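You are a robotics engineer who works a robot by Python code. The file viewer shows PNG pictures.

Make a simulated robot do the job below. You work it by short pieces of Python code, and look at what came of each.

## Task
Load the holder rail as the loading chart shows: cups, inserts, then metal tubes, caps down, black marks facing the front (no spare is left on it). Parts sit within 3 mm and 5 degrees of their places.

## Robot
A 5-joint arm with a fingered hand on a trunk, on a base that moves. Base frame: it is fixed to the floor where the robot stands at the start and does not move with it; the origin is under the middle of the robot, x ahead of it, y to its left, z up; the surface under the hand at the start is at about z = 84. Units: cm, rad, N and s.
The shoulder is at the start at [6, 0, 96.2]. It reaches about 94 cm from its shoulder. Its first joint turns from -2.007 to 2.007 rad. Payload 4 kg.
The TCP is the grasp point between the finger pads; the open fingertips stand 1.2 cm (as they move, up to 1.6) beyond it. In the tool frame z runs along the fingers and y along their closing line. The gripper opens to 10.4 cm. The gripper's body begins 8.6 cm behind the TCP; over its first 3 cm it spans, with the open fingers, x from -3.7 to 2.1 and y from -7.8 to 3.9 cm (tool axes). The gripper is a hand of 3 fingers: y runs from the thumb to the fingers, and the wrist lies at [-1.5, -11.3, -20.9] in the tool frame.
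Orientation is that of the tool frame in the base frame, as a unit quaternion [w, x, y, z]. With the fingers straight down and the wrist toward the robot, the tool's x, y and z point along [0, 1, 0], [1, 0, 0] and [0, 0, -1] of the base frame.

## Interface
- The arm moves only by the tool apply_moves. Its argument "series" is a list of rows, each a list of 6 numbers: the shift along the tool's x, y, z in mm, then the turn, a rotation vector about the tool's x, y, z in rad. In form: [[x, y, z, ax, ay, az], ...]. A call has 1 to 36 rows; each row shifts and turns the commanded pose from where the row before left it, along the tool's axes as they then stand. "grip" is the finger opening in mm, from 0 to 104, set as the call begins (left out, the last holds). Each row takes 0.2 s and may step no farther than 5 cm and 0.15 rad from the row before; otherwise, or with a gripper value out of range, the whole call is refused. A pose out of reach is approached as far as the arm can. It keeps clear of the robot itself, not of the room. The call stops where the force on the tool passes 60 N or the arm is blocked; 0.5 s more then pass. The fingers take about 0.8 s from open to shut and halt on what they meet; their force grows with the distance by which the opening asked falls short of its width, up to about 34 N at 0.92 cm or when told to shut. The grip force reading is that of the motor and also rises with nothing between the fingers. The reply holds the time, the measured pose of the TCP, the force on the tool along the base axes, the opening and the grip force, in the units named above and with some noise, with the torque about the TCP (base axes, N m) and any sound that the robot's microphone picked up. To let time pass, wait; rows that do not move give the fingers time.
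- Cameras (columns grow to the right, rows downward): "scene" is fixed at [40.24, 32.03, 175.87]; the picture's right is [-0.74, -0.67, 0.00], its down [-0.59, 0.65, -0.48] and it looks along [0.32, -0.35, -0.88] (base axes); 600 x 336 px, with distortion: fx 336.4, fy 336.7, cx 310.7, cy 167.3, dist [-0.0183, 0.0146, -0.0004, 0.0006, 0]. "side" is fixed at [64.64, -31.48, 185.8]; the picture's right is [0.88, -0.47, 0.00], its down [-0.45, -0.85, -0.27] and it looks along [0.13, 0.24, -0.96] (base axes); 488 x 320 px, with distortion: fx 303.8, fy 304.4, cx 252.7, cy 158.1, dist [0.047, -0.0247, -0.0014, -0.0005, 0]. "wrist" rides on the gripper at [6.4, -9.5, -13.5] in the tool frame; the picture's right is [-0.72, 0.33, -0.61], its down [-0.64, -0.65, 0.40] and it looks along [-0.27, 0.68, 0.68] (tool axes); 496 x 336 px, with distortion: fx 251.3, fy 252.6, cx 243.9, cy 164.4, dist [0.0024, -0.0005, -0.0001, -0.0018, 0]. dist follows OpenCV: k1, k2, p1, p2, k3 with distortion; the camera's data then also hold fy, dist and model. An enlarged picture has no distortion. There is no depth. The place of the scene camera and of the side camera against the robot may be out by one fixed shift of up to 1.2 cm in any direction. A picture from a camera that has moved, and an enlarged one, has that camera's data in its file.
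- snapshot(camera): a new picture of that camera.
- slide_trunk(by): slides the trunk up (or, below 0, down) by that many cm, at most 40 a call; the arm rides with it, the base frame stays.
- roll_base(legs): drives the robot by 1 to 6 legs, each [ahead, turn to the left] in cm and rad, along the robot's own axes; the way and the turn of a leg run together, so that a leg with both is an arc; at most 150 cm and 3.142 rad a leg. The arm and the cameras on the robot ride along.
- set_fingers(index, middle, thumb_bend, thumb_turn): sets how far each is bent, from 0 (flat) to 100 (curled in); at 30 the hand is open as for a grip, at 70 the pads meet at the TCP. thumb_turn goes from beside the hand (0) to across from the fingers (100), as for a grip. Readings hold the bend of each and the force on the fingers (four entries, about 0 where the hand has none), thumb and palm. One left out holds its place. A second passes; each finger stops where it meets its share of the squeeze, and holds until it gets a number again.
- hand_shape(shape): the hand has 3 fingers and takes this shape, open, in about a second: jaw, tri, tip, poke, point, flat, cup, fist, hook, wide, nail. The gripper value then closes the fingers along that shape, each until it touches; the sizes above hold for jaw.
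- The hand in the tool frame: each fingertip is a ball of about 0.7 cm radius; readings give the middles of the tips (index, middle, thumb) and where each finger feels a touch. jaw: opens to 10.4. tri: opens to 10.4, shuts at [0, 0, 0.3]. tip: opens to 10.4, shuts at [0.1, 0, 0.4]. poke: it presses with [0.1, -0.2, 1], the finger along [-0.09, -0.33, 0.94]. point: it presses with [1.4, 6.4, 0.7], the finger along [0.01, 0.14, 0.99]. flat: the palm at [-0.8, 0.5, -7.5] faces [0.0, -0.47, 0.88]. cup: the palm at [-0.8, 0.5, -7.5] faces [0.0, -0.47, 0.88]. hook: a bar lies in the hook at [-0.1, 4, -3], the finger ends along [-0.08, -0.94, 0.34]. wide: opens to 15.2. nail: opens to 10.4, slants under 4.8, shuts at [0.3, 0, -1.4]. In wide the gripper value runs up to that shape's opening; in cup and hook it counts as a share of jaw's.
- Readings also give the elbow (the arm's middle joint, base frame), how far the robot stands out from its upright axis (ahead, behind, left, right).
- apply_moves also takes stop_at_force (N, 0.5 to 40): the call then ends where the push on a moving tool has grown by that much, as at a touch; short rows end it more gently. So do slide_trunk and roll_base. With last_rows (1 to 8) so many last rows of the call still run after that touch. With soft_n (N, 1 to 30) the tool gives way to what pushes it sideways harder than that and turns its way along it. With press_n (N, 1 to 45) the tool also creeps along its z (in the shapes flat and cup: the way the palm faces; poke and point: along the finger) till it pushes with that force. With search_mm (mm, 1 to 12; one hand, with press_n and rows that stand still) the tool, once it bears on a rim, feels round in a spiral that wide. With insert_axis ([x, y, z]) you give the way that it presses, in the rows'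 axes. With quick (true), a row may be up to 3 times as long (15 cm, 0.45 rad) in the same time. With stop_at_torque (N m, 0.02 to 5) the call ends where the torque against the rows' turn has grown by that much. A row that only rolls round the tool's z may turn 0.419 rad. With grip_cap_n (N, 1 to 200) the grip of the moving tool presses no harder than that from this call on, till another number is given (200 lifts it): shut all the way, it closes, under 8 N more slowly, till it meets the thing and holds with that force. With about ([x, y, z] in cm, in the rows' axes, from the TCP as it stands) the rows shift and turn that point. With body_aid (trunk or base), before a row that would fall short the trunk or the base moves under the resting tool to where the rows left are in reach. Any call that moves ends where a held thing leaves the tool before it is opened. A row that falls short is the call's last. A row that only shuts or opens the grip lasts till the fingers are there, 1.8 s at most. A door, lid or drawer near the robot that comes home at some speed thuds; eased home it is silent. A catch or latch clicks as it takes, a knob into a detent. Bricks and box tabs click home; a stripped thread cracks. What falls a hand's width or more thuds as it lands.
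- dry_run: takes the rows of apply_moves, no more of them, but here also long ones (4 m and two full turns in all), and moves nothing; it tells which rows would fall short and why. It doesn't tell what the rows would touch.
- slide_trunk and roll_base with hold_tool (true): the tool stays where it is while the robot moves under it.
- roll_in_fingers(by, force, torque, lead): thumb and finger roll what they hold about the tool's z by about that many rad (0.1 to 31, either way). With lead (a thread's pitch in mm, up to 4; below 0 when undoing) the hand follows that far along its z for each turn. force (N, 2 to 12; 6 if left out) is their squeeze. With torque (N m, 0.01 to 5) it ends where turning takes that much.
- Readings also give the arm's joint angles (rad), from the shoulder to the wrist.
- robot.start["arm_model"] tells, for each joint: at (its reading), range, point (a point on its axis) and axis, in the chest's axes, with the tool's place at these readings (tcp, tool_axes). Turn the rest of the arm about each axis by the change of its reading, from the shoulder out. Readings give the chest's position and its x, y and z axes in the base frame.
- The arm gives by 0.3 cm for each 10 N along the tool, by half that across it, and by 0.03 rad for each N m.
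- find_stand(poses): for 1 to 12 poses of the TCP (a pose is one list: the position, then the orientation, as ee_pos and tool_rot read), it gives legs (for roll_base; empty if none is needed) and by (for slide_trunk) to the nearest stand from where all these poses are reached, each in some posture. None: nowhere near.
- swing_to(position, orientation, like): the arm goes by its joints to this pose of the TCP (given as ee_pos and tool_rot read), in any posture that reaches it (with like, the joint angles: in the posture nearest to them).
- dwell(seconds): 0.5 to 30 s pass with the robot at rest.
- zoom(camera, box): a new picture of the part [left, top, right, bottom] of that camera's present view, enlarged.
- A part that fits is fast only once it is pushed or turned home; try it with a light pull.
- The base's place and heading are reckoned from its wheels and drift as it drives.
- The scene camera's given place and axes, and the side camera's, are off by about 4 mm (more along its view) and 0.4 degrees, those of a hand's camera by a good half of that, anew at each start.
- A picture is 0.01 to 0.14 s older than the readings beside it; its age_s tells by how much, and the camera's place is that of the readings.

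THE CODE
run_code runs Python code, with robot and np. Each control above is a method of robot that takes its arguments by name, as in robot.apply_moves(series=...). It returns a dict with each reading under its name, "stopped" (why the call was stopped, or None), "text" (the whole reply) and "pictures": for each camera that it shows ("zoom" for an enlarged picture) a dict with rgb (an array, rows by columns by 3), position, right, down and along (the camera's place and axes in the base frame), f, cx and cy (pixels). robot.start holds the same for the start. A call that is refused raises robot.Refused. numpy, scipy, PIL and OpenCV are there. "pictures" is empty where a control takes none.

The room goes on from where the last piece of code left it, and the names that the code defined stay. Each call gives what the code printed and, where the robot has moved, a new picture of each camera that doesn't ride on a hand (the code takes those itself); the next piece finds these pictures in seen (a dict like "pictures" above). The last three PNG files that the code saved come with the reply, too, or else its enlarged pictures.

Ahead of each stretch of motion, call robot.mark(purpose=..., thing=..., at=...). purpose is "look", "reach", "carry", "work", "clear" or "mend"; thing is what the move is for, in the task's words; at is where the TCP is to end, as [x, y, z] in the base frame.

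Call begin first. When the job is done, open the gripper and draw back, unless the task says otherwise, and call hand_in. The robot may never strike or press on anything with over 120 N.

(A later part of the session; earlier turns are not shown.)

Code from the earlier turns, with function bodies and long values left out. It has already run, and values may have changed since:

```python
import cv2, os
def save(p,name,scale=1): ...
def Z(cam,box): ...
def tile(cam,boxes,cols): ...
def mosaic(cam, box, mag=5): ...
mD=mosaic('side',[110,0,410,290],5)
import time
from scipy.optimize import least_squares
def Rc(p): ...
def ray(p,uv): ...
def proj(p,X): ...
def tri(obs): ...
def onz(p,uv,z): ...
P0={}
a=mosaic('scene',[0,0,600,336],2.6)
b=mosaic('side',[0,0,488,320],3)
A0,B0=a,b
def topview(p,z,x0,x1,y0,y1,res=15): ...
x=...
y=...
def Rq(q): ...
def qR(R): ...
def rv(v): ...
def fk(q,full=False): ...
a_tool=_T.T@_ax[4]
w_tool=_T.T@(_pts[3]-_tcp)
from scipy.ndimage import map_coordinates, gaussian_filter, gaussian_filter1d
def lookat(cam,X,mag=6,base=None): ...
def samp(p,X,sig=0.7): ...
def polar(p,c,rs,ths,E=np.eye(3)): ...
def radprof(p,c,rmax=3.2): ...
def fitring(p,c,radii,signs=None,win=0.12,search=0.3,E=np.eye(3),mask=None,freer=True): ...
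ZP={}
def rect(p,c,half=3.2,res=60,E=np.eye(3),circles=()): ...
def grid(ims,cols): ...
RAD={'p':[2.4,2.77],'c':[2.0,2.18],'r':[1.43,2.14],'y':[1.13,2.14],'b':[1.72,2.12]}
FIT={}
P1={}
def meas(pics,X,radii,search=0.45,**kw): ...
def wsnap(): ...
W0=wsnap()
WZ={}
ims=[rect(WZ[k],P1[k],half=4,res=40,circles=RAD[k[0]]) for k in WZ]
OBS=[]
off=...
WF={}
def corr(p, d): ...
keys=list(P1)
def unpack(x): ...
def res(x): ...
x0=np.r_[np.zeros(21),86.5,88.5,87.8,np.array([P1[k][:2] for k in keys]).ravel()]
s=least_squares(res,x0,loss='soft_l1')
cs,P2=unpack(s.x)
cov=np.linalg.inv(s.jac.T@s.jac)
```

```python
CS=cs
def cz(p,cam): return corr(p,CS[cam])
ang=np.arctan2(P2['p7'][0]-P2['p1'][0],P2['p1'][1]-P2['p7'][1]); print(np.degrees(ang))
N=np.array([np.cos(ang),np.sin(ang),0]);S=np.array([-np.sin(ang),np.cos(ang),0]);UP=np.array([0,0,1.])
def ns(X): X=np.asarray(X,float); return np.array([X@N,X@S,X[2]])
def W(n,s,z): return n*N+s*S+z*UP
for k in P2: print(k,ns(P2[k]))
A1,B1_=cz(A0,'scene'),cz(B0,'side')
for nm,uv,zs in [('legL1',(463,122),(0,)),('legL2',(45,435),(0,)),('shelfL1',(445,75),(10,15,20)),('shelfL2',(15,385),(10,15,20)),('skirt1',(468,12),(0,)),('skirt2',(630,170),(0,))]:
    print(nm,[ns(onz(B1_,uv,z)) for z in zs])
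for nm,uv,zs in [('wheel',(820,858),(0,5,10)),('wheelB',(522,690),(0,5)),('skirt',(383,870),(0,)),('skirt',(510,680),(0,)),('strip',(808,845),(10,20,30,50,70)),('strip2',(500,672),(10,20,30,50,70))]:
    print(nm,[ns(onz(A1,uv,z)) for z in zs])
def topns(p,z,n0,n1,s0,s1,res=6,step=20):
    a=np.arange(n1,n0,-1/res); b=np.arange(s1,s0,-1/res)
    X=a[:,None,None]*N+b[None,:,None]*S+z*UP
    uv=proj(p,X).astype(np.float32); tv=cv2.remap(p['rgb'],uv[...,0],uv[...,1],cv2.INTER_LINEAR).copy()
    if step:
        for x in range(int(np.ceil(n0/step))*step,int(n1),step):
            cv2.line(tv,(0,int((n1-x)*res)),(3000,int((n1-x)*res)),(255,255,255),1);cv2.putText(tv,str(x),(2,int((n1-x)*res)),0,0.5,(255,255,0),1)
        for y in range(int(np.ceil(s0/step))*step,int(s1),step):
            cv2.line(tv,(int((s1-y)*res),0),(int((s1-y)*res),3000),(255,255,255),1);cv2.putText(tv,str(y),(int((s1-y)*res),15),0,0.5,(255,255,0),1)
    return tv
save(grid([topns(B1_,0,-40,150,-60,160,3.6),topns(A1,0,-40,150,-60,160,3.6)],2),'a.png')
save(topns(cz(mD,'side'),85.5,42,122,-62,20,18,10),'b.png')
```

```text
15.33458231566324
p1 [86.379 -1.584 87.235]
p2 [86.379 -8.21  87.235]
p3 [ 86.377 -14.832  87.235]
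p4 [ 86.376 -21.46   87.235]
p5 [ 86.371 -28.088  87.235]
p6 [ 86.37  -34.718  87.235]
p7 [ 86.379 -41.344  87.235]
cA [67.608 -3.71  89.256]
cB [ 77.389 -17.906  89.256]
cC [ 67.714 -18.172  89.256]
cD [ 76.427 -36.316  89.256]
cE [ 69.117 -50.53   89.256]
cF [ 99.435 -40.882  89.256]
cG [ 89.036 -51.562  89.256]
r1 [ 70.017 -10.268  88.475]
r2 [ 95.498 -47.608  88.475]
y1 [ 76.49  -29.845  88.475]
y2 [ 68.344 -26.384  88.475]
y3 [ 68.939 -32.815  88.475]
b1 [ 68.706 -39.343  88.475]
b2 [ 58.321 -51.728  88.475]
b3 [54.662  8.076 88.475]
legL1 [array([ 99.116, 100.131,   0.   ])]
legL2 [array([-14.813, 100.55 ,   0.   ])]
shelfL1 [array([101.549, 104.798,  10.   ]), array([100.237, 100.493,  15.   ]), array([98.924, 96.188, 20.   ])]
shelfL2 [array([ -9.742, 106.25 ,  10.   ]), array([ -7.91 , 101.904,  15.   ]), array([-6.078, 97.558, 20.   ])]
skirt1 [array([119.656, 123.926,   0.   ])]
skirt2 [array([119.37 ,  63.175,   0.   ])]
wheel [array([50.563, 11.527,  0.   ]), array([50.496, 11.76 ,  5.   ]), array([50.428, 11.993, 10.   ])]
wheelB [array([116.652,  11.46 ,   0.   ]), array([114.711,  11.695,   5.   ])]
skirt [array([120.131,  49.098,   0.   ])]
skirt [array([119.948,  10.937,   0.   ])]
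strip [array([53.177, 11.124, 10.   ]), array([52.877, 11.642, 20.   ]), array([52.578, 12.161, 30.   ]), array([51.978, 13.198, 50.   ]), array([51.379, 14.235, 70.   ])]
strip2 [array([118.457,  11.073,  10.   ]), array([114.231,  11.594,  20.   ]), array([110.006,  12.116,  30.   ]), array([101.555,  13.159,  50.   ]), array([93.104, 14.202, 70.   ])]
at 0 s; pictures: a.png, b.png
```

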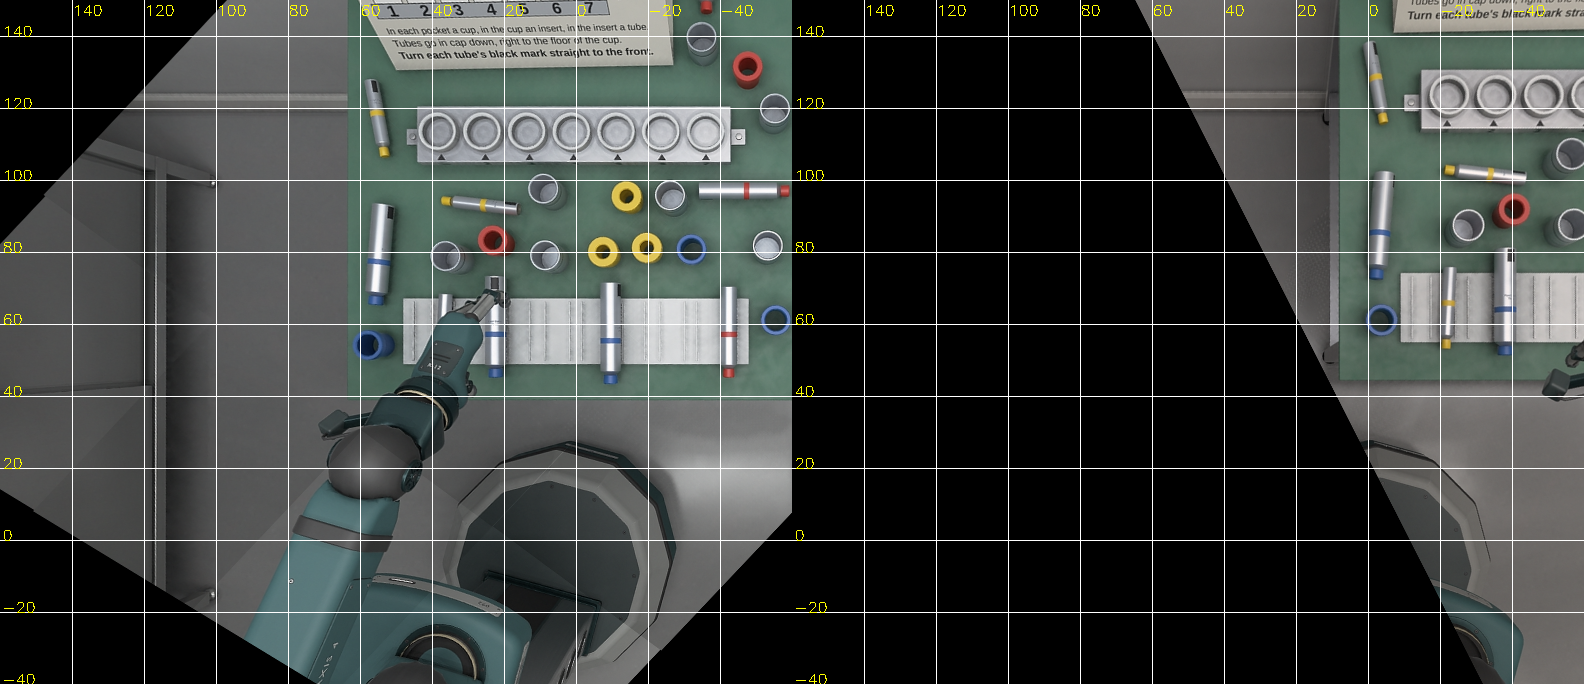

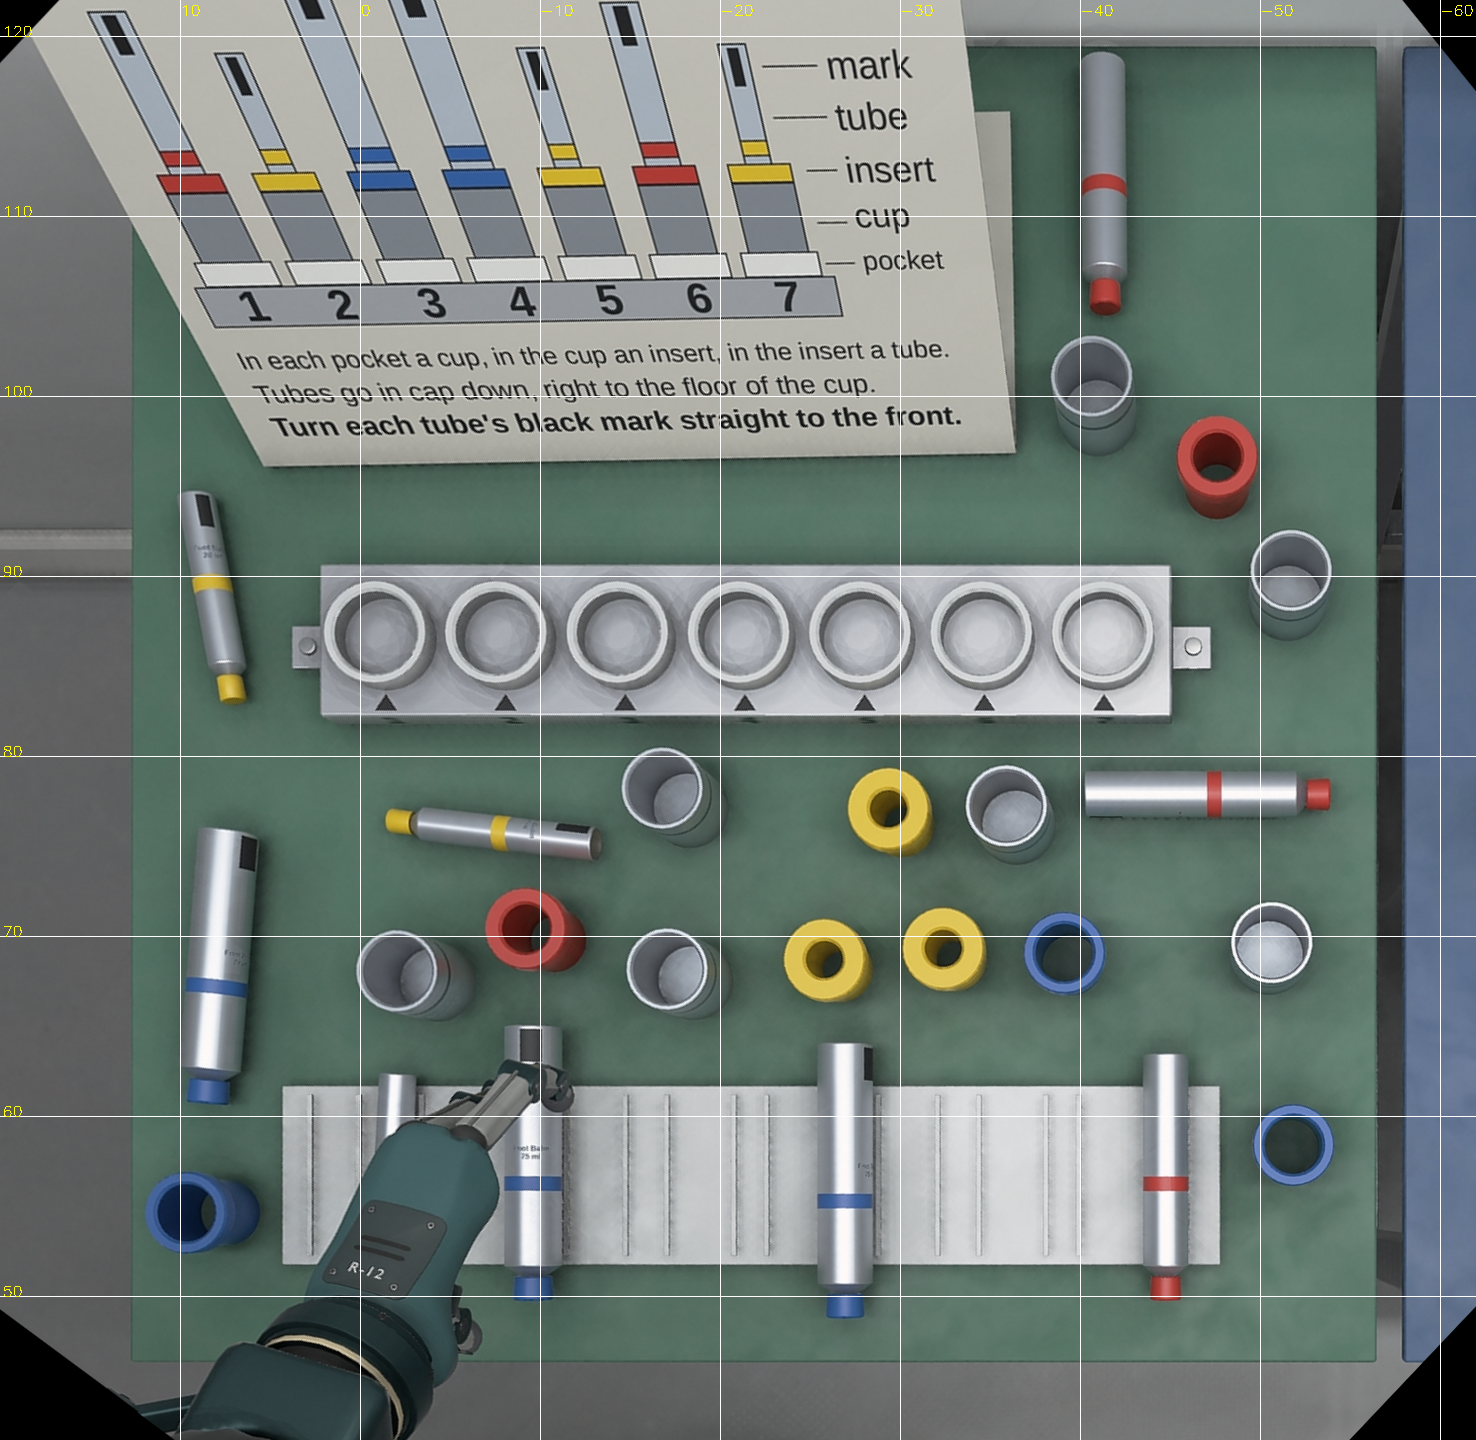

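```python
def unit(v): v=np.asarray(v,float); return v/np.linalg.norm(v)
def silh(p,P,u,r,ts,side):
    C=P+np.asarray(ts)[:,None]*u; d=p['position']-P; d=d-(d@u)*u; D=np.linalg.norm(d); e=d/D; f=np.cross(u,e)
    m=e*(r/D)+side*f*np.sqrt(1-(r/D)**2); return C+r*m,m
def fitcyl(pics,P,u,r,ts,win=0.35,fix=None,freer=True,iters=4,ts2=None,prior=None,verbose=False):
    P=np.array(P,float);u=unit(u)
    for it in range(iters):
        pts=[]
        for ip,p in enumerate(pics):
            tt=ts if ts2 is None else ts2[ip]
            for side in (1,-1):
                t_=tt[(1-side)//2] if isinstance(tt,tuple) else tt
                if len(t_)==0: continue
                X,m=silh(p,P,u,r,t_,side); o=np.arange(-win,win+1e-6,0.01)
                I1=samp(p,X[:,None,:]+(o[None,:,None]+0.02)*m);I0=samp(p,X[:,None,:]+(o[None,:,None]-0.02)*m)
                d=I1-I0; ch=I1/(I1.sum(-1,keepdims=True)+30)-I0/(I0.sum(-1,keepdims=True)+30)
                g=np.linalg.norm(d,axis=-1)+600*np.linalg.norm(ch,axis=-1)
                g=gaussian_filter1d(gaussian_filter1d(g,1.5,axis=1),1.0,axis=0); j=g.argmax(1)
                uv=proj(p,X); H,Wd=p['rgb'].shape[:2]
                for i in range(len(X)):
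                    if 0<j[i]<len(o)-1 and 2<uv[i,0]<Wd-3 and 2<uv[i,1]<H-3: pts.append((p['position'],unit(X[i]+o[j[i]]*m-p['position']),side))
        O=np.array([a[0] for a in pts]);D=np.array([a[1] for a in pts]);sd=np.array([a[2] for a in pts])
        e1=unit(np.cross(u,[0,0,1] if abs(u[2])<0.9 else [1,0,0]));e2=np.cross(u,e1); tm=np.mean(np.concatenate([np.ravel(ts)]))
        def mod(x):
            uu=unit(u+x[2]*e1+x[3]*e2); return P+tm*u+x[0]*e1+x[1]*e2-tm*uu,uu,(r+x[4] if freer else r)
        def f(x):
            PP,uu,rr=mod(x); nn=np.cross(D,uu);nn/=np.linalg.norm(nn,axis=1)[:,None]
            res=((O-PP)*nn).sum(1)*sd-rr
            ex=[x[4]*1e-3]
            if prior is not None: ex+=list(prior(PP,uu,rr))
            return np.r_[res,ex]
        s=least_squares(f,np.zeros(5),loss='cauchy',f_scale=0.02); P,u,r=mod(s.x); win=max(win*0.6,0.08)
    return P,u,r,float((np.abs(s.fun)<0.03).mean()),len(pts)
def unroll(p,P,u,t0,t1,half=2.5,res=50,r=None,marks=()):
    d=p['position']-P; e=unit(d-(d@u)*u); f=np.cross(u,e)
    t=np.arange(t0,t1,1/res); g=np.arange(-half,half,1/res)
    uv=proj(p,P+t[None,:,None]*u+g[:,None,None]*f).astype(np.float32); im=cv2.remap(p['rgb'],uv[...,0],uv[...,1],cv2.INTER_CUBIC).copy()
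    if r:
        for tt in np.arange(np.ceil(t0),t1,0.5):
            for sg in(1,-1): cv2.circle(im,(int((tt-t0)*res),int((half+sg*r)*res)),1 if tt%1 else 2,(255,0,255) if tt%5 else (0,255,255),-1)
    for tt in marks: cv2.line(im,(int((tt-t0)*res),0),(int((tt-t0)*res),im.shape[0]),(255,255,0),1)
    return im
T0={'Y1':((83,7),(94.7,9.1),0.95,85.2),'Y2':((76.4,-1.4),(75.1,-13.1),0.95,85.2),'Y3':((50.6,-2.1),(62.4,-2.1),0.95,85.7),'B1':((60.7,8.4),(75.9,7.3),1.5,85.75),'B2':((49.8,-9.6),(65,-9.6),1.5,86.2),'B3':((48.9,-26.9),(64,-26.9),1.5,86.2),'R1':((77.9,-53.9),(77.9,-40.3),1.25,85.5),'R2':((49.8,-44.7),(63.4,-44.7),1.25,86)}
TP={};TB={};ims=[]
for k,(a,b,r,z) in T0.items():
    a=W(*a,z);b=W(*b,z);u=unit(b-a);L=np.linalg.norm(b-a);mid=(a+b)/2
    pics=[cz(lookat(c,mid-np.array([1.1,-0.2,0.75]),mag=5),c) for c in ['scene','side']]
    pics.append(cz(lookat('wrist',mid,mag=2.2,base=W0),'wrist'))
    TP[k]=pics
    use={'Y1':[0,1],'Y2':[0,1,2],'Y3':[0,2],'B1':[0,1],'B2':[0,2],'B3':[0,1],'R1':[0,1],'R2':[0,1]}[k]
    ts=np.arange(2.8,L-0.6,0.15)
    P,u,r,q,n_=fitcyl([pics[i] for i in use],a,u,r,ts,prior=lambda P,u,r:[u[2]*3])
    TB[k]=dict(P=P,u=u,r=r,L=L); print(k,ns(P),np.degrees(np.arctan2(u@S,u@N)),u[2].round(3),round(r,3),round(P[2]-r,3),q,n_)
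    ims+=[unroll(pics[i],P,u,-1,16.5,res=40,half=2.2,r=r) for i in use[:2]]
save(grid(ims,2),'a.png')
```

```text
Traceback (most recent call last):
  File "code13", line 53, in <module>
    P,u,r,q,n_=fitcyl([pics[i] for i in use],a,u,r,ts,prior=lambda P,u,r:[u[2]*3])
               ~~~~~~^^^^^^^^^^^^^^^^^^^^^^^^^^^^^^^^^^^^^^^^^^^^^^^^^^^^^^^^^^^^^
  File "code13", line 33, in fitcyl
    s=least_squares(f,np.zeros(5),loss='cauchy',f_scale=0.02); P,u,r=mod(s.x); win=max(win*0.6,0.08)
  File "code13", line 28, in f
    PP,uu,rr=mod(x); nn=np.cross(D,uu);nn/=np.linalg.norm(nn,axis=1)[:,None]
                        ~~~~~~~~^^^^^^
ValueError: incompatible dimensions for cross product
(dimension must be 2 or 3)
at 0 s; pictures: 155_zoom.png, 156_zoom.png, 157_zoom.png
```

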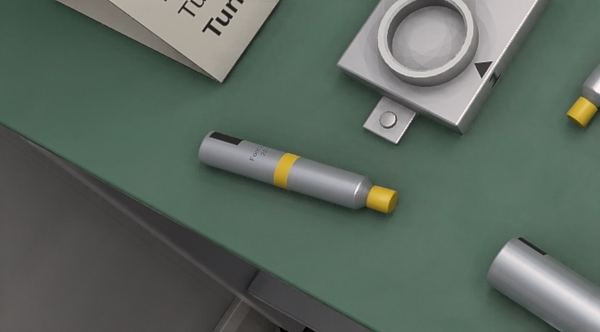

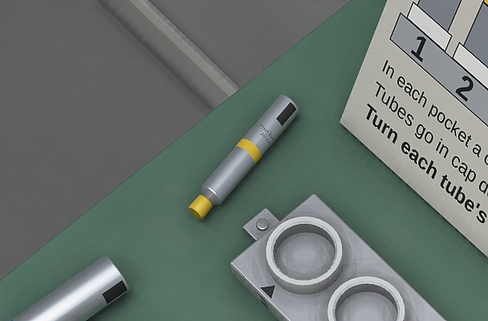

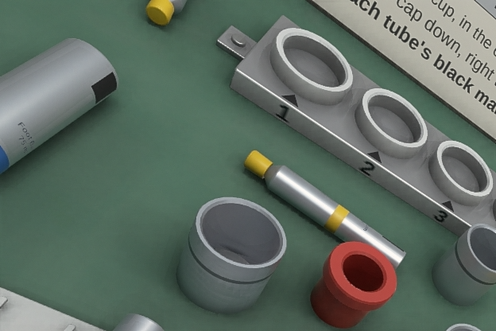

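```python
print(a,b,u,L,ts[:3]); print(proj(pics[0],a),proj(pics[1],a))
for it in (1,2,3):
    try: print(fitcyl(pics[:2],a,u,0.95,ts,iters=it,prior=lambda P,u,r:[u[2]*3]))
    except Exception as e: print(e)
save(grid([unroll(p,a,u,-1,16,r=0.95) for p in pics[:2]],1),'a.png')
```

```text
[78.194 28.701 85.2  ] [88.922 33.82  85.2  ] [0.903 0.431 0.   ] 11.886967653695367 [2.8  2.95 3.1 ]
[398.152 197.585] [194.657 216.171]
(array([ 99.142, -15.198, 186.99 ]), array([0.901, 0.435, 0.   ]), np.float64(7.019505993266506e-05), 1.0, 114)
incompatible dimensions for cross product
(dimension must be 2 or 3)
incompatible dimensions for cross product
(dimension must be 2 or 3)
at 0 s; pictures: a.png
```

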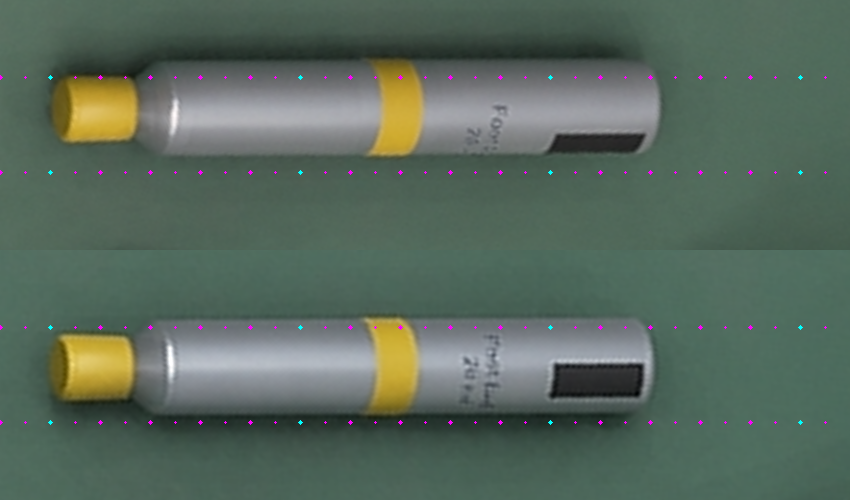

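```python
def edgeresp(p,X,m,o):
    I1=samp(p,X[:,None,:]+(o[None,:,None]+0.02)*m);I0=samp(p,X[:,None,:]+(o[None,:,None]-0.02)*m)
    d=I1-I0; ch=I1/(I1.sum(-1,keepdims=True)+30)-I0/(I0.sum(-1,keepdims=True)+30)
    return np.linalg.norm(d,axis=-1)+600*np.linalg.norm(ch,axis=-1)
def fitcyl(pics,P,u,r,ts,win=0.2,search=0.7,freer=True,iters=4,ts2=None,prior=None):
    P=np.array(P,float);u=unit(u);r0=r
    for it in range(iters):
        pts=[]
        for ip,p in enumerate(pics):
            tt=ts if ts2 is None else ts2[ip]
            tts={sd:(tt[(1-sd)//2] if isinstance(tt,tuple) else tt) for sd in (1,-1)}
            sh=0
            if it==0 and search>0:
                o=np.arange(-search,search+1e-6,0.02); sc=1
                for sd in (1,-1):
                    if len(tts[sd])==0: continue
                    X,m=silh(p,P,u,r,tts[sd],sd); sc=sc*gaussian_filter1d(np.sqrt(edgeresp(p,X,m,sd*o)).mean(0),2)
                sh=o[np.argmax(sc)]
            for side in (1,-1):
                t_=tts[side]
                if len(t_)==0: continue
                X,m=silh(p,P,u,r,t_,side); o=np.arange(-win,win+1e-6,0.01)+side*sh
                g=gaussian_filter1d(gaussian_filter1d(edgeresp(p,X,m,o),1.5,axis=1),1.0,axis=0); j=g.argmax(1)
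                uv=proj(p,X); H,Wd=p['rgb'].shape[:2]
                for i in range(len(X)):
                    if 0<j[i]<len(o)-1 and 2<uv[i,0]<Wd-3 and 2<uv[i,1]<H-3: pts.append((p['position'],unit(X[i]+o[j[i]]*m-p['position']),side))
        O=np.array([a[0] for a in pts]);D=np.array([a[1] for a in pts]);sd=np.array([a[2] for a in pts])
        e1=unit(np.cross(u,[0,0,1] if abs(u[2])<0.9 else [1,0,0]));e2=np.cross(u,e1); tm=np.mean(ts)
        def mod(x):
            uu=unit(u+x[2]*e1+x[3]*e2); return P+tm*u+x[0]*e1+x[1]*e2-tm*uu,uu,(r+x[4] if freer else r)
        def f(x):
            PP,uu,rr=mod(x); nn=np.cross(D,uu);nn/=np.linalg.norm(nn,axis=1)[:,None]
            return ((O-PP)*nn).sum(1)*sd-rr
        def ff(x,c):
            e=f(x); PP,uu,rr=mod(x)
            ex=list(x[:2]*0.02)+list(x[2:4]*0.2)+[(rr-r0)*0.3,x[4]*1e-3]
            if prior is not None: ex+=list(prior(PP,uu,rr))
            return np.r_[np.sign(e)*c*np.sqrt(np.log1p((e/c)**2)),ex]
        x=least_squares(ff,np.zeros(5),args=(0.3,)).x; x=least_squares(ff,x,args=(0.025,)).x
        e=f(x); P,u,r=mod(x); win=max(win*0.7,0.08)
    return P,u,r,round(float((np.abs(e)<0.03).mean()),2),len(pts)
TP={};TB={};ims=[]
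for k,(a,b,r,z) in T0.items():
    a=W(*a,z);b=W(*b,z);u=unit(b-a);L=np.linalg.norm(b-a);mid=(a+b)/2
    pics=[cz(lookat(c,mid-np.array([1.1,-0.2,0.75]),mag=5),c) for c in ['scene','side']]
    pics.append(cz(lookat('wrist',mid,mag=1.5,base=W0),'wrist'))
    TP[k]=pics
    use={'Y1':[0,1],'Y2':[0,1],'Y3':[0,2],'B1':[0,1],'B2':[0,2],'B3':[1,2],'R1':[0,1],'R2':[0,1]}[k]
    ts=np.arange(2.8,L-0.6,0.15)
    P,u,r,q,n_=fitcyl([pics[i] for i in use],a,u,r,ts,prior=lambda P,u,r:[u[2]*10])
    TB[k]=dict(P=P,u=u,r=r,L=L); print(k,ns(P),np.degrees(np.arctan2(u@S,u@N)).round(2),u[2].round(3),round(r,3),round(P[2]-r,3),q,n_)
    ims+=[unroll(pics[i],P,u,-1,16.5,res=40,half=2.2,r=r) for i in use[:2]]
save(grid(ims,2),'a.png')
```

```text
Y1 [82.95   7.281 84.957] 10.49 -0.001 0.945 84.012 0.94 228
Y2 [76.592 -1.421 84.913] -96.65 0.001 0.932 83.981 0.8 222
Y3 [50.6   -1.86  84.825] -0.27 0.001 1.031 83.794 0.72 156
B1 [60.708  8.51  85.492] -4.55 -0.002 1.502 83.99 1.0 316
B2 [49.8   -9.771 86.084] -0.01 0.0 1.498 84.586 0.98 308
B3 [ 48.9   -27.032  85.995] 0.06 -0.004 1.501 84.494 0.85 265
R1 [ 77.955 -53.9    85.211] 89.81 0.0 1.238 83.974 0.9 272
R2 [ 49.8   -44.721  85.796] -0.06 -0.001 1.254 84.542 0.97 262
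at 0 s; pictures: a.png
```

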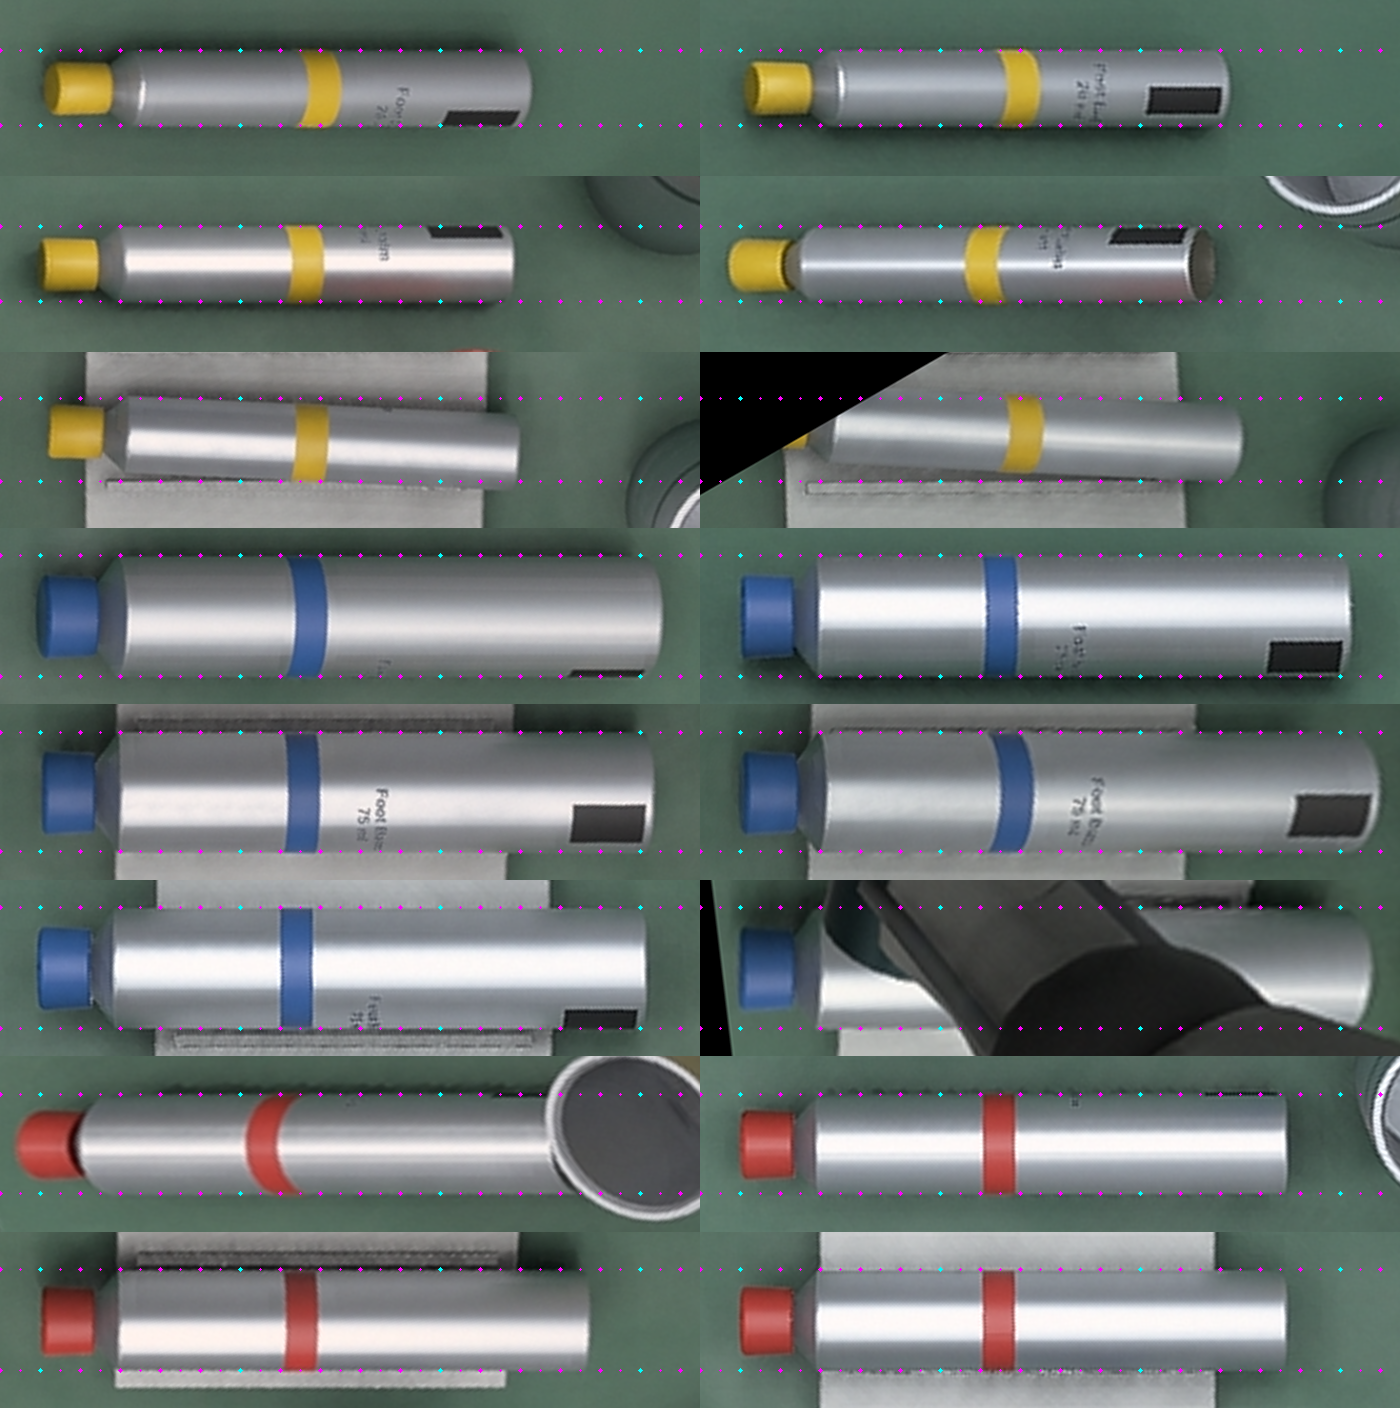

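```python
def probe():
    key='fingertips at the last pose, as now bent (base frame)'
    g=lambda v:np.array(robot.dry_run(series=[[*map(float,v),0,0,0]])[key]).mean(0)
    cols=[];cs_=[]
    for i in range(3):
        v=np.zeros(3);v[i]=3000; a=g(v);b=g(-v);cols.append((a-b)/600);cs_.append((a+b)/2)
    R=np.array(cols).T;U,_,Vt=np.linalg.svd(R)
    return np.mean(cs_,0),U@Vt
t0=time.time()
for i in range(2):
    c,R=probe();print(c-R@np.mean(robot.start['fingertips'],0));print(np.round(R,4))
print(time.time()-t0)
print(Rq(robot.start['tool_rot']))
R00=fk(np.zeros(5))[1]
R00=np.array([[0,-a_tool[2],a_tool[1]],[1,0,0],[0,a_tool[1],a_tool[2]]])
def Rz(t): return rv([0,0,t])
def Ry(t): return rv([0,t,0])
TH_DOWN=np.pi-np.arctan2(a_tool[1],a_tool[2])
def pose_from(p,th,ro,sh):
    Rl=Ry(th)@Rz(ro)@R00; w=Rl@w_tool; d=np.asarray(p)[:2]-sh[:2]
    yaw=np.arctan2(d[1],d[0])-np.arcsin(-w[1]/np.linalg.norm(d))
    return Rz(yaw)@Rl
def params_of(p,R,sh):
    w=p+R@w_tool; yaw=np.arctan2(w[1]-sh[1],w[0]-sh[0]); M=Rz(-yaw)@R; a=M@a_tool
    th=np.arctan2(a[0],a[2])%(2*np.pi); Q=Ry(-th)@M@R00.T
    return th,np.arctan2(Q[1,0]-Q[0,1],Q[0,0]+Q[1,1]),a[1]
L1=np.hypot(3.734,33.93);L2=np.hypot(3.741,35.464);O1=np.arctan2(3.734,33.93);O2=np.arctan2(-3.741,35.464)
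def ik(p,R,sh,hd):
    w=p+R@w_tool-sh; rr=np.hypot(w[0],w[1]); D=np.hypot(rr,w[2]); th,ro,e=params_of(p,R,sh)
    cb=(D*D-L1*L1-L2*L2)/(2*L1*L2)
    if abs(cb)>1: return None,D
    b=np.arccos(cb); a1=np.arctan2(rr,w[2])-np.arctan2(L2*np.sin(b),L1+L2*np.cos(b))
    q1=a1-O1; q3=a1+b-O2-q1
    return np.array([-((np.arctan2(w[1],w[0])-hd+np.pi)%(2*np.pi)-np.pi),q1,q3,th-q1-q3,ro]),D
st=robot.start; sh=np.array(st['chest position'])+[6,0,0]
print(ik(np.array(st['ee_pos']),Rq(st['tool_rot']),sh,0),st['joint angles'],TH_DOWN)
def drive_sim(x,y,h,legs):
    out=[]
    for d,t in legs:
        for i in range(50):
            h+=t/100;x+=d/50*np.cos(h);y+=d/50*np.sin(h);h+=t/100;out.append((x,y,h))
    return np.array(out)
poly=np.array([(28.6,9),(20.5,24.5),(7,32.6)]);poly=np.array([(a*i,b*j) for a,b in poly for i in(1,-1) for j in (1,-1)])
legs=[[3,-0.66],[20,0],[3,0.82]]
o=drive_sim(0,0,0,legs);print(o[-1],ns([o[-1][0],o[-1][1],0]))
print(max((np.array([x,y])+poly@Rz(h)[:2,:2].T).dot(N[:2]).max() for x,y,h in o))
x,y,h=o[-1];shA=np.array([x+6*np.cos(h),y+6*np.sin(h),109.2])
for k in P2:
    for dz in (-0.8,8):
        p=P2[k]+[0,0,dz];print(k,ik(p,pose_from(p,TH_DOWN,0,shA),shA,h),end=' ')
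    print()
```

```text
Traceback (most recent call last):
  File "code16", line 12, in <module>
    c,R=probe();print(c-R@np.mean(robot.start['fingertips'],0));print(np.round(R,4))
        ~~~~~^^
  File "code16", line 7, in probe
    v=np.zeros(3);v[i]=3000; a=g(v);b=g(-v);cols.append((a-b)/600);cs_.append((a+b)/2)
                               ~^^^
  File "code16", line 4, in <lambda>
    g=lambda v:np.array(robot.dry_run(series=[[*map(float,v),0,0,0]])[key]).mean(0)
                        ~~~~~~~~~~~~~^^^^^^^^^^^^^^^^^^^^^^^^^^^^^^^^
Refused: 3000.0 is not a number from -1500 to 1500
at 0 s; pictures: none, as the robot has not moved
```

```python
def probe():
    key='fingertips at the last pose, as now bent (base frame)'
    g=lambda v:np.array(robot.dry_run(series=[[*map(float,v),0,0,0]])[key]).mean(0)
    cols=[];cs_=[]
    for i in range(3):
        v=np.zeros(3);v[i]=1500; a=g(v);b=g(-v);cols.append((a-b)/300);cs_.append((a+b)/2)
    R=np.array(cols).T;U,_,Vt=np.linalg.svd(R)
    return np.mean(cs_,0),U@Vt
t0=time.time()
for i in range(2):
    c,R=probe();print(c-R@np.mean(robot.start['fingertips'],0));print(np.round(R,4).tolist())
print(time.time()-t0)
print(Rq(robot.start['tool_rot']))
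R00=np.array([[0,-a_tool[2],a_tool[1]],[1,0,0],[0,a_tool[1],a_tool[2]]])
def Rz(t): return rv([0,0,t])
def Ry(t): return rv([0,t,0])
TH_DOWN=np.pi-np.arctan2(a_tool[1],a_tool[2])
def pose_from(p,th,ro,sh):
    Rl=Ry(th)@Rz(ro)@R00; w=Rl@w_tool; d=np.asarray(p)[:2]-sh[:2]
    yaw=np.arctan2(d[1],d[0])-np.arcsin(-w[1]/np.linalg.norm(d))
    return Rz(yaw)@Rl
def params_of(p,R,sh):
    w=p+R@w_tool; yaw=np.arctan2(w[1]-sh[1],w[0]-sh[0]); M=Rz(-yaw)@R; a=M@a_tool
    th=np.arctan2(a[0],a[2])%(2*np.pi); Q=Ry(-th)@M@R00.T
    return th,np.arctan2(Q[1,0]-Q[0,1],Q[0,0]+Q[1,1]),a[1]
L1=np.hypot(3.734,33.93);L2=np.hypot(3.741,35.464);O1=np.arctan2(3.734,33.93);O2=np.arctan2(-3.741,35.464)
def ik(p,R,sh,hd):
    w=p+R@w_tool-sh; rr=np.hypot(w[0],w[1]); D=np.hypot(rr,w[2]); th,ro,e=params_of(p,R,sh)
    cb=(D*D-L1*L1-L2*L2)/(2*L1*L2)
    if abs(cb)>1: return None,D
    b=np.arccos(cb); a1=np.arctan2(rr,w[2])-np.arctan2(L2*np.sin(b),L1+L2*np.cos(b))
    q1=a1-O1; q3=a1+b-O2-q1
    return np.array([-((np.arctan2(w[1],w[0])-hd+np.pi)%(2*np.pi)-np.pi),q1,q3,th-q1-q3,ro]),round(D,1)
st=robot.start; sh=np.array(st['chest position'])+[6,0,0]
print(ik(np.array(st['ee_pos']),Rq(st['tool_rot']),sh,0),st['joint angles'],TH_DOWN)
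def drive_sim(x,y,h,legs):
    out=[]
    for d,t in legs:
        for i in range(50):
            h+=t/100;x+=d/50*np.cos(h);y+=d/50*np.sin(h);h+=t/100;out.append((x,y,h))
    return np.array(out)
poly=np.array([(28.6,9),(20.5,24.5),(7,32.6)]);poly=np.array([(a*i,b*j) for a,b in poly for i in(1,-1) for j in (1,-1)])
legs=[[3,-0.66],[20,0],[3,0.82]]
o=drive_sim(0,0,0,legs);print(o[-1],ns([o[-1][0],o[-1][1],0]))
print(max((np.array([x,y])+poly@Rz(h)[:2,:2].T).dot(N[:2]).max() for x,y,h in o))
x,y,h=o[-1];shA=np.array([x+6*np.cos(h),y+6*np.sin(h),109.2])
for k in P2:
    for dz in (-0.8,8):
        p=P2[k]+[0,0,dz];print(k,ik(p,pose_from(p,TH_DOWN,0,shA),shA,h),end=' ')
    print()
```

```text
[ 56.434   0.433 101.9  ]
[[0.0067, 1.0, -0.0004], [0.9999, -0.0067, -0.0096], [-0.0096, -0.0003, -1.0]]
[ 56.434   0.433 101.9  ]
[[0.0067, 1.0, -0.0004], [0.9999, -0.0067, -0.0096], [-0.0096, -0.0003, -1.0]]
7.990206718444824
[[ 0.006  1.    -0.   ]
 [ 1.    -0.006 -0.011]
 [-0.011  0.    -1.   ]]
(array([ 0.019,  0.013,  1.866,  0.617, -0.018]), np.float64(47.3)) [0.019, 0.012, 0.0, 1.866, 0.0, 0.616, -0.016] 2.4958036273924997
[ 21.413 -13.939   0.16 ] [ 16.964 -19.105   0.   ]
46.59104940074242
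p1 (array([-0.364,  0.806,  1.557,  0.132, -0.   ]), np.float64(54.7)) p1 (array([-0.364,  0.656,  1.538,  0.302, -0.   ]), np.float64(55.1)) 
p2 (array([-0.264,  0.772,  1.625,  0.099,  0.   ]), np.float64(53.2)) p2 (array([-0.264,  0.617,  1.606,  0.273,  0.   ]), np.float64(53.6)) 
p3 (array([-0.161,  0.753,  1.662,  0.08 , -0.   ]), np.float64(52.3)) p3 (array([-0.161,  0.595,  1.644,  0.257, -0.   ]), np.float64(52.7)) 
p4 (array([-0.057,  0.75 ,  1.67 ,  0.077,  0.   ]), np.float64(52.1)) p4 (array([-0.057,  0.591,  1.651,  0.254,  0.   ]), np.float64(52.6)) 
p5 (array([0.047, 0.761, 1.647, 0.088, 0.   ]), np.float64(52.7)) p5 (array([0.047, 0.604, 1.628, 0.263, 0.   ]), np.float64(53.1)) 
p6 (array([0.147, 0.788, 1.594, 0.114, 0.   ]), np.float64(53.9)) p6 (array([0.147, 0.635, 1.575, 0.286, 0.   ]), np.float64(54.3)) 
p7 (array([0.243, 0.831, 1.509, 0.156, 0.   ]), np.float64(55.7)) p7 (array([0.243, 0.683, 1.49 , 0.323, 0.   ]), np.float64(56.1)) 
cA (array([-0.42 ,  0.392,  2.27 , -0.166,  0.   ]), np.float64(36.1)) cA (array([-0.42 ,  0.174,  2.233,  0.089,  0.   ]), np.float64(37.2)) 
cB (array([-0.114,  0.524,  2.025, -0.053,  0.   ]), np.float64(43.1)) cB (array([-0.114,  0.341,  1.991,  0.164,  0.   ]), np.float64(44.1)) 
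cC (array([-0.109,  0.344,  2.358, -0.206, -0.   ]), np.float64(33.4)) cC (array([-0.109,  0.108,  2.319,  0.068, -0.   ]), np.float64(34.6)) 
cD (array([ 0.22 ,  0.554,  1.969, -0.027,  0.   ]), np.float64(44.6)) cD (array([0.22 , 0.377, 1.935, 0.184, 0.   ]), np.float64(45.5)) 
cE (array([ 0.507,  0.544,  1.988, -0.036, -0.   ]), np.float64(44.1)) cE (array([ 0.507,  0.365,  1.954,  0.177, -0.   ]), np.float64(45.0)) 
cF (array([ 0.181,  1.227,  0.668,  0.601, -0.   ]), np.float64(68.0)) cF (array([ 0.181,  1.141,  0.585,  0.77 , -0.   ]), np.float64(68.6)) 
cG (array([0.362, 0.97 , 1.169, 0.357, 0.   ]), np.float64(62.0)) cG (array([0.362, 0.85 , 1.128, 0.518, 0.   ]), np.float64(62.7)) 
r1 (array([-0.275,  0.424,  2.251, -0.179, -0.   ]), np.float64(36.7)) r1 (array([-0.275,  0.204,  2.22 ,  0.071, -0.   ]), np.float64(37.6)) 
r2 (array([ 0.278,  1.149,  0.843,  0.504, -0.   ]), np.float64(66.4)) r2 (array([ 0.278,  1.042,  0.795,  0.659, -0.   ]), np.float64(66.9)) 
y1 (array([ 0.106,  0.543,  2.024, -0.071, -0.   ]), np.float64(43.1)) y1 (array([ 0.106,  0.356,  1.996,  0.144, -0.   ]), np.float64(43.9)) 
y2 (array([ 0.07 ,  0.387,  2.322, -0.213,  0.   ]), np.float64(34.5)) y2 (array([0.07 , 0.153, 2.29 , 0.052, 0.   ]), np.float64(35.5)) 
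y3 (array([ 0.201,  0.42 ,  2.258, -0.182,  0.   ]), np.float64(36.5)) y3 (array([0.201, 0.199, 2.227, 0.069, 0.   ]), np.float64(37.4)) 
b1 (array([ 0.327,  0.456,  2.191, -0.151, -0.   ]), np.float64(38.4)) b1 (array([ 0.327,  0.246,  2.161,  0.089, -0.   ]), np.float64(39.3)) 
b2 (array([ 0.659,  0.418,  2.262, -0.184, -0.   ]), np.float64(36.3)) b2 (array([ 0.659,  0.196,  2.231,  0.068, -0.   ]), np.float64(37.2)) 
b3 (array([-0.792,  0.323,  2.442, -0.269, -0.   ]), np.float64(30.8)) b3 (array([-0.792,  0.062,  2.408,  0.026, -0.   ]), np.float64(31.9))
at 0 s; pictures: scene, side
```

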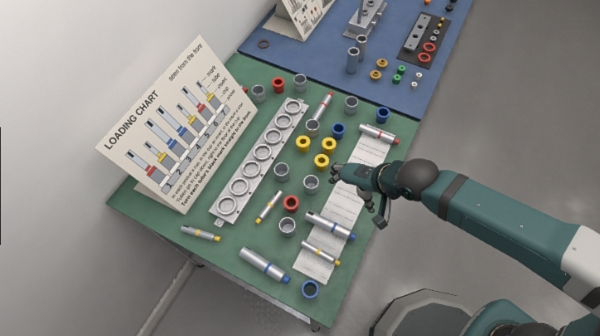

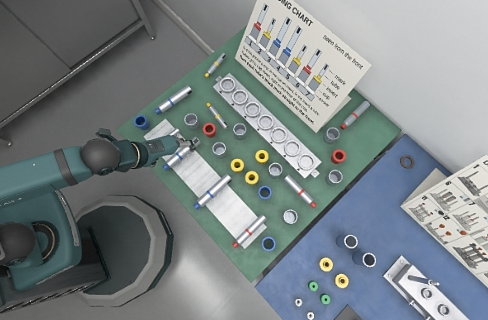

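```python
LOG=[]
def rec(r):
    global last
    last=r;LOG.append({k:v for k,v in r.items() if k!='pictures'});return r
robot.mark(purpose='reach',thing='cups',at=[78,-7,115])
r=rec(robot.slide_trunk(by=13));print(r['text'])
WV=[] 
def wviews(keys,pts,mag=3):
    b=wsnap();out={}
    for k in keys:
        u,v=proj(b,pts[k]);c=(pts[k]-b['position'])@b['along']
        if c>5 and 10<u<486 and 10<v<326: out[k]=lookat('wrist',pts[k],mag=mag,base=b)
    return b,out
b1_,wz1=wviews(list(P2),P2,4);R_1=last
r=rec(robot.roll_base(legs=[[3,-0.68],[21,0],[3,0.82]]));print(r['text'])
b2_,wz2=wviews(list(P2),P2,4);R_2=last
save(grid([b1_['rgb'],b2_['rgb']],2),'a.png',1.5)
save(grid([rect(wz1[k],P2[k],half=4,res=25,circles=RAD[k[0]]) for k in wz1],8),'b.png')
save(grid([rect(wz2[k],P2[k],half=4,res=25,circles=RAD[k[0]]) for k in wz2],8),'c.png');print(list(wz1),list(wz2))
```

```text
clock: 2.1
ee_pos: [56.42, 0.57, 114.85]
tool_rot: [0.003, 0.709, 0.705, -0.003]
contact_force: [-1.1, -0.4, -0.1]
ft_torque: [-0.01, 0.0, 0.0]
grip_width: 10.35
grip_force: 0.1
shape: jaw
bend: [30.0, 30.0, 30.0, 97.0]
finger forces: [0.0, 0.0, 0.1, 0.0, 0.0, 0.0]
fingertips: [[0.61, 5.75, 0.19], [-1.04, 5.91, 0.39], [0.01, -5.91, 0.19]]
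joint angles: [0.017, 0.014, 0.0, 1.869, 0.0, 0.614, -0.016]
elbow: [10.42, 0.08, 143.14]
trunk travel left (down, up): [-60.5, 38.5]
robot x, y, heading: [-0.12, -0.02, 0.0]
stands out: [64.0, 28.6, 32.6, 32.6]
chest position: [0.07, 0.04, 109.3]
chest axes: [[1.0, 0.0, 0.0], [0.0, 1.0, -0.0001], [0.0, 0.0001, 1.0]]
clock: 7.8
ee_pos: [77.76, -7.35, 114.89]
tool_rot: [0.004, 0.66, 0.751, -0.004]
contact_force: [-0.2, -0.2, -0.8]
ft_torque: [-0.01, 0.0, 0.0]
grip_width: 10.35
grip_force: 0.0
shape: jaw
bend: [30.0, 30.0, 30.0, 97.0]
finger forces: [0.1, 0.1, 0.0, 0.0, 0.0, 0.0]
fingertips: [[0.61, 5.75, 0.19], [-1.04, 5.91, 0.39], [0.01, -5.91, 0.19]]
joint angles: [0.021, 0.012, 0.0, 1.868, 0.0, 0.616, -0.016]
elbow: [32.07, -14.11, 143.07]
trunk travel left (down, up): [-60.5, 38.5]
robot x, y, heading: [21.94, -15.54, 0.134]
stands out: [64.0, 28.6, 32.6, 32.6]
chest position: [21.98, -15.31, 109.26]
chest axes: [[0.9909, 0.1349, 0.0001], [-0.1349, 0.9909, -0.0001], [-0.0001, 0.0001, 1.0]]
['p1', 'p2', 'p3', 'p4', 'p5', 'p6', 'p7', 'cA', 'cB', 'cC', 'cD', 'cE', 'cF', 'cG', 'r1', 'r2', 'y1', 'y2', 'y3', 'b1', 'b2'] ['p2', 'p3', 'p4', 'p5', 'p6', 'p7', 'cB', 'cC', 'cD', 'cF', 'cG', 'r2', 'y1', 'y2', 'y3']
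at 8 s; pictures: scene, side, a.png, b.png, c.png
```

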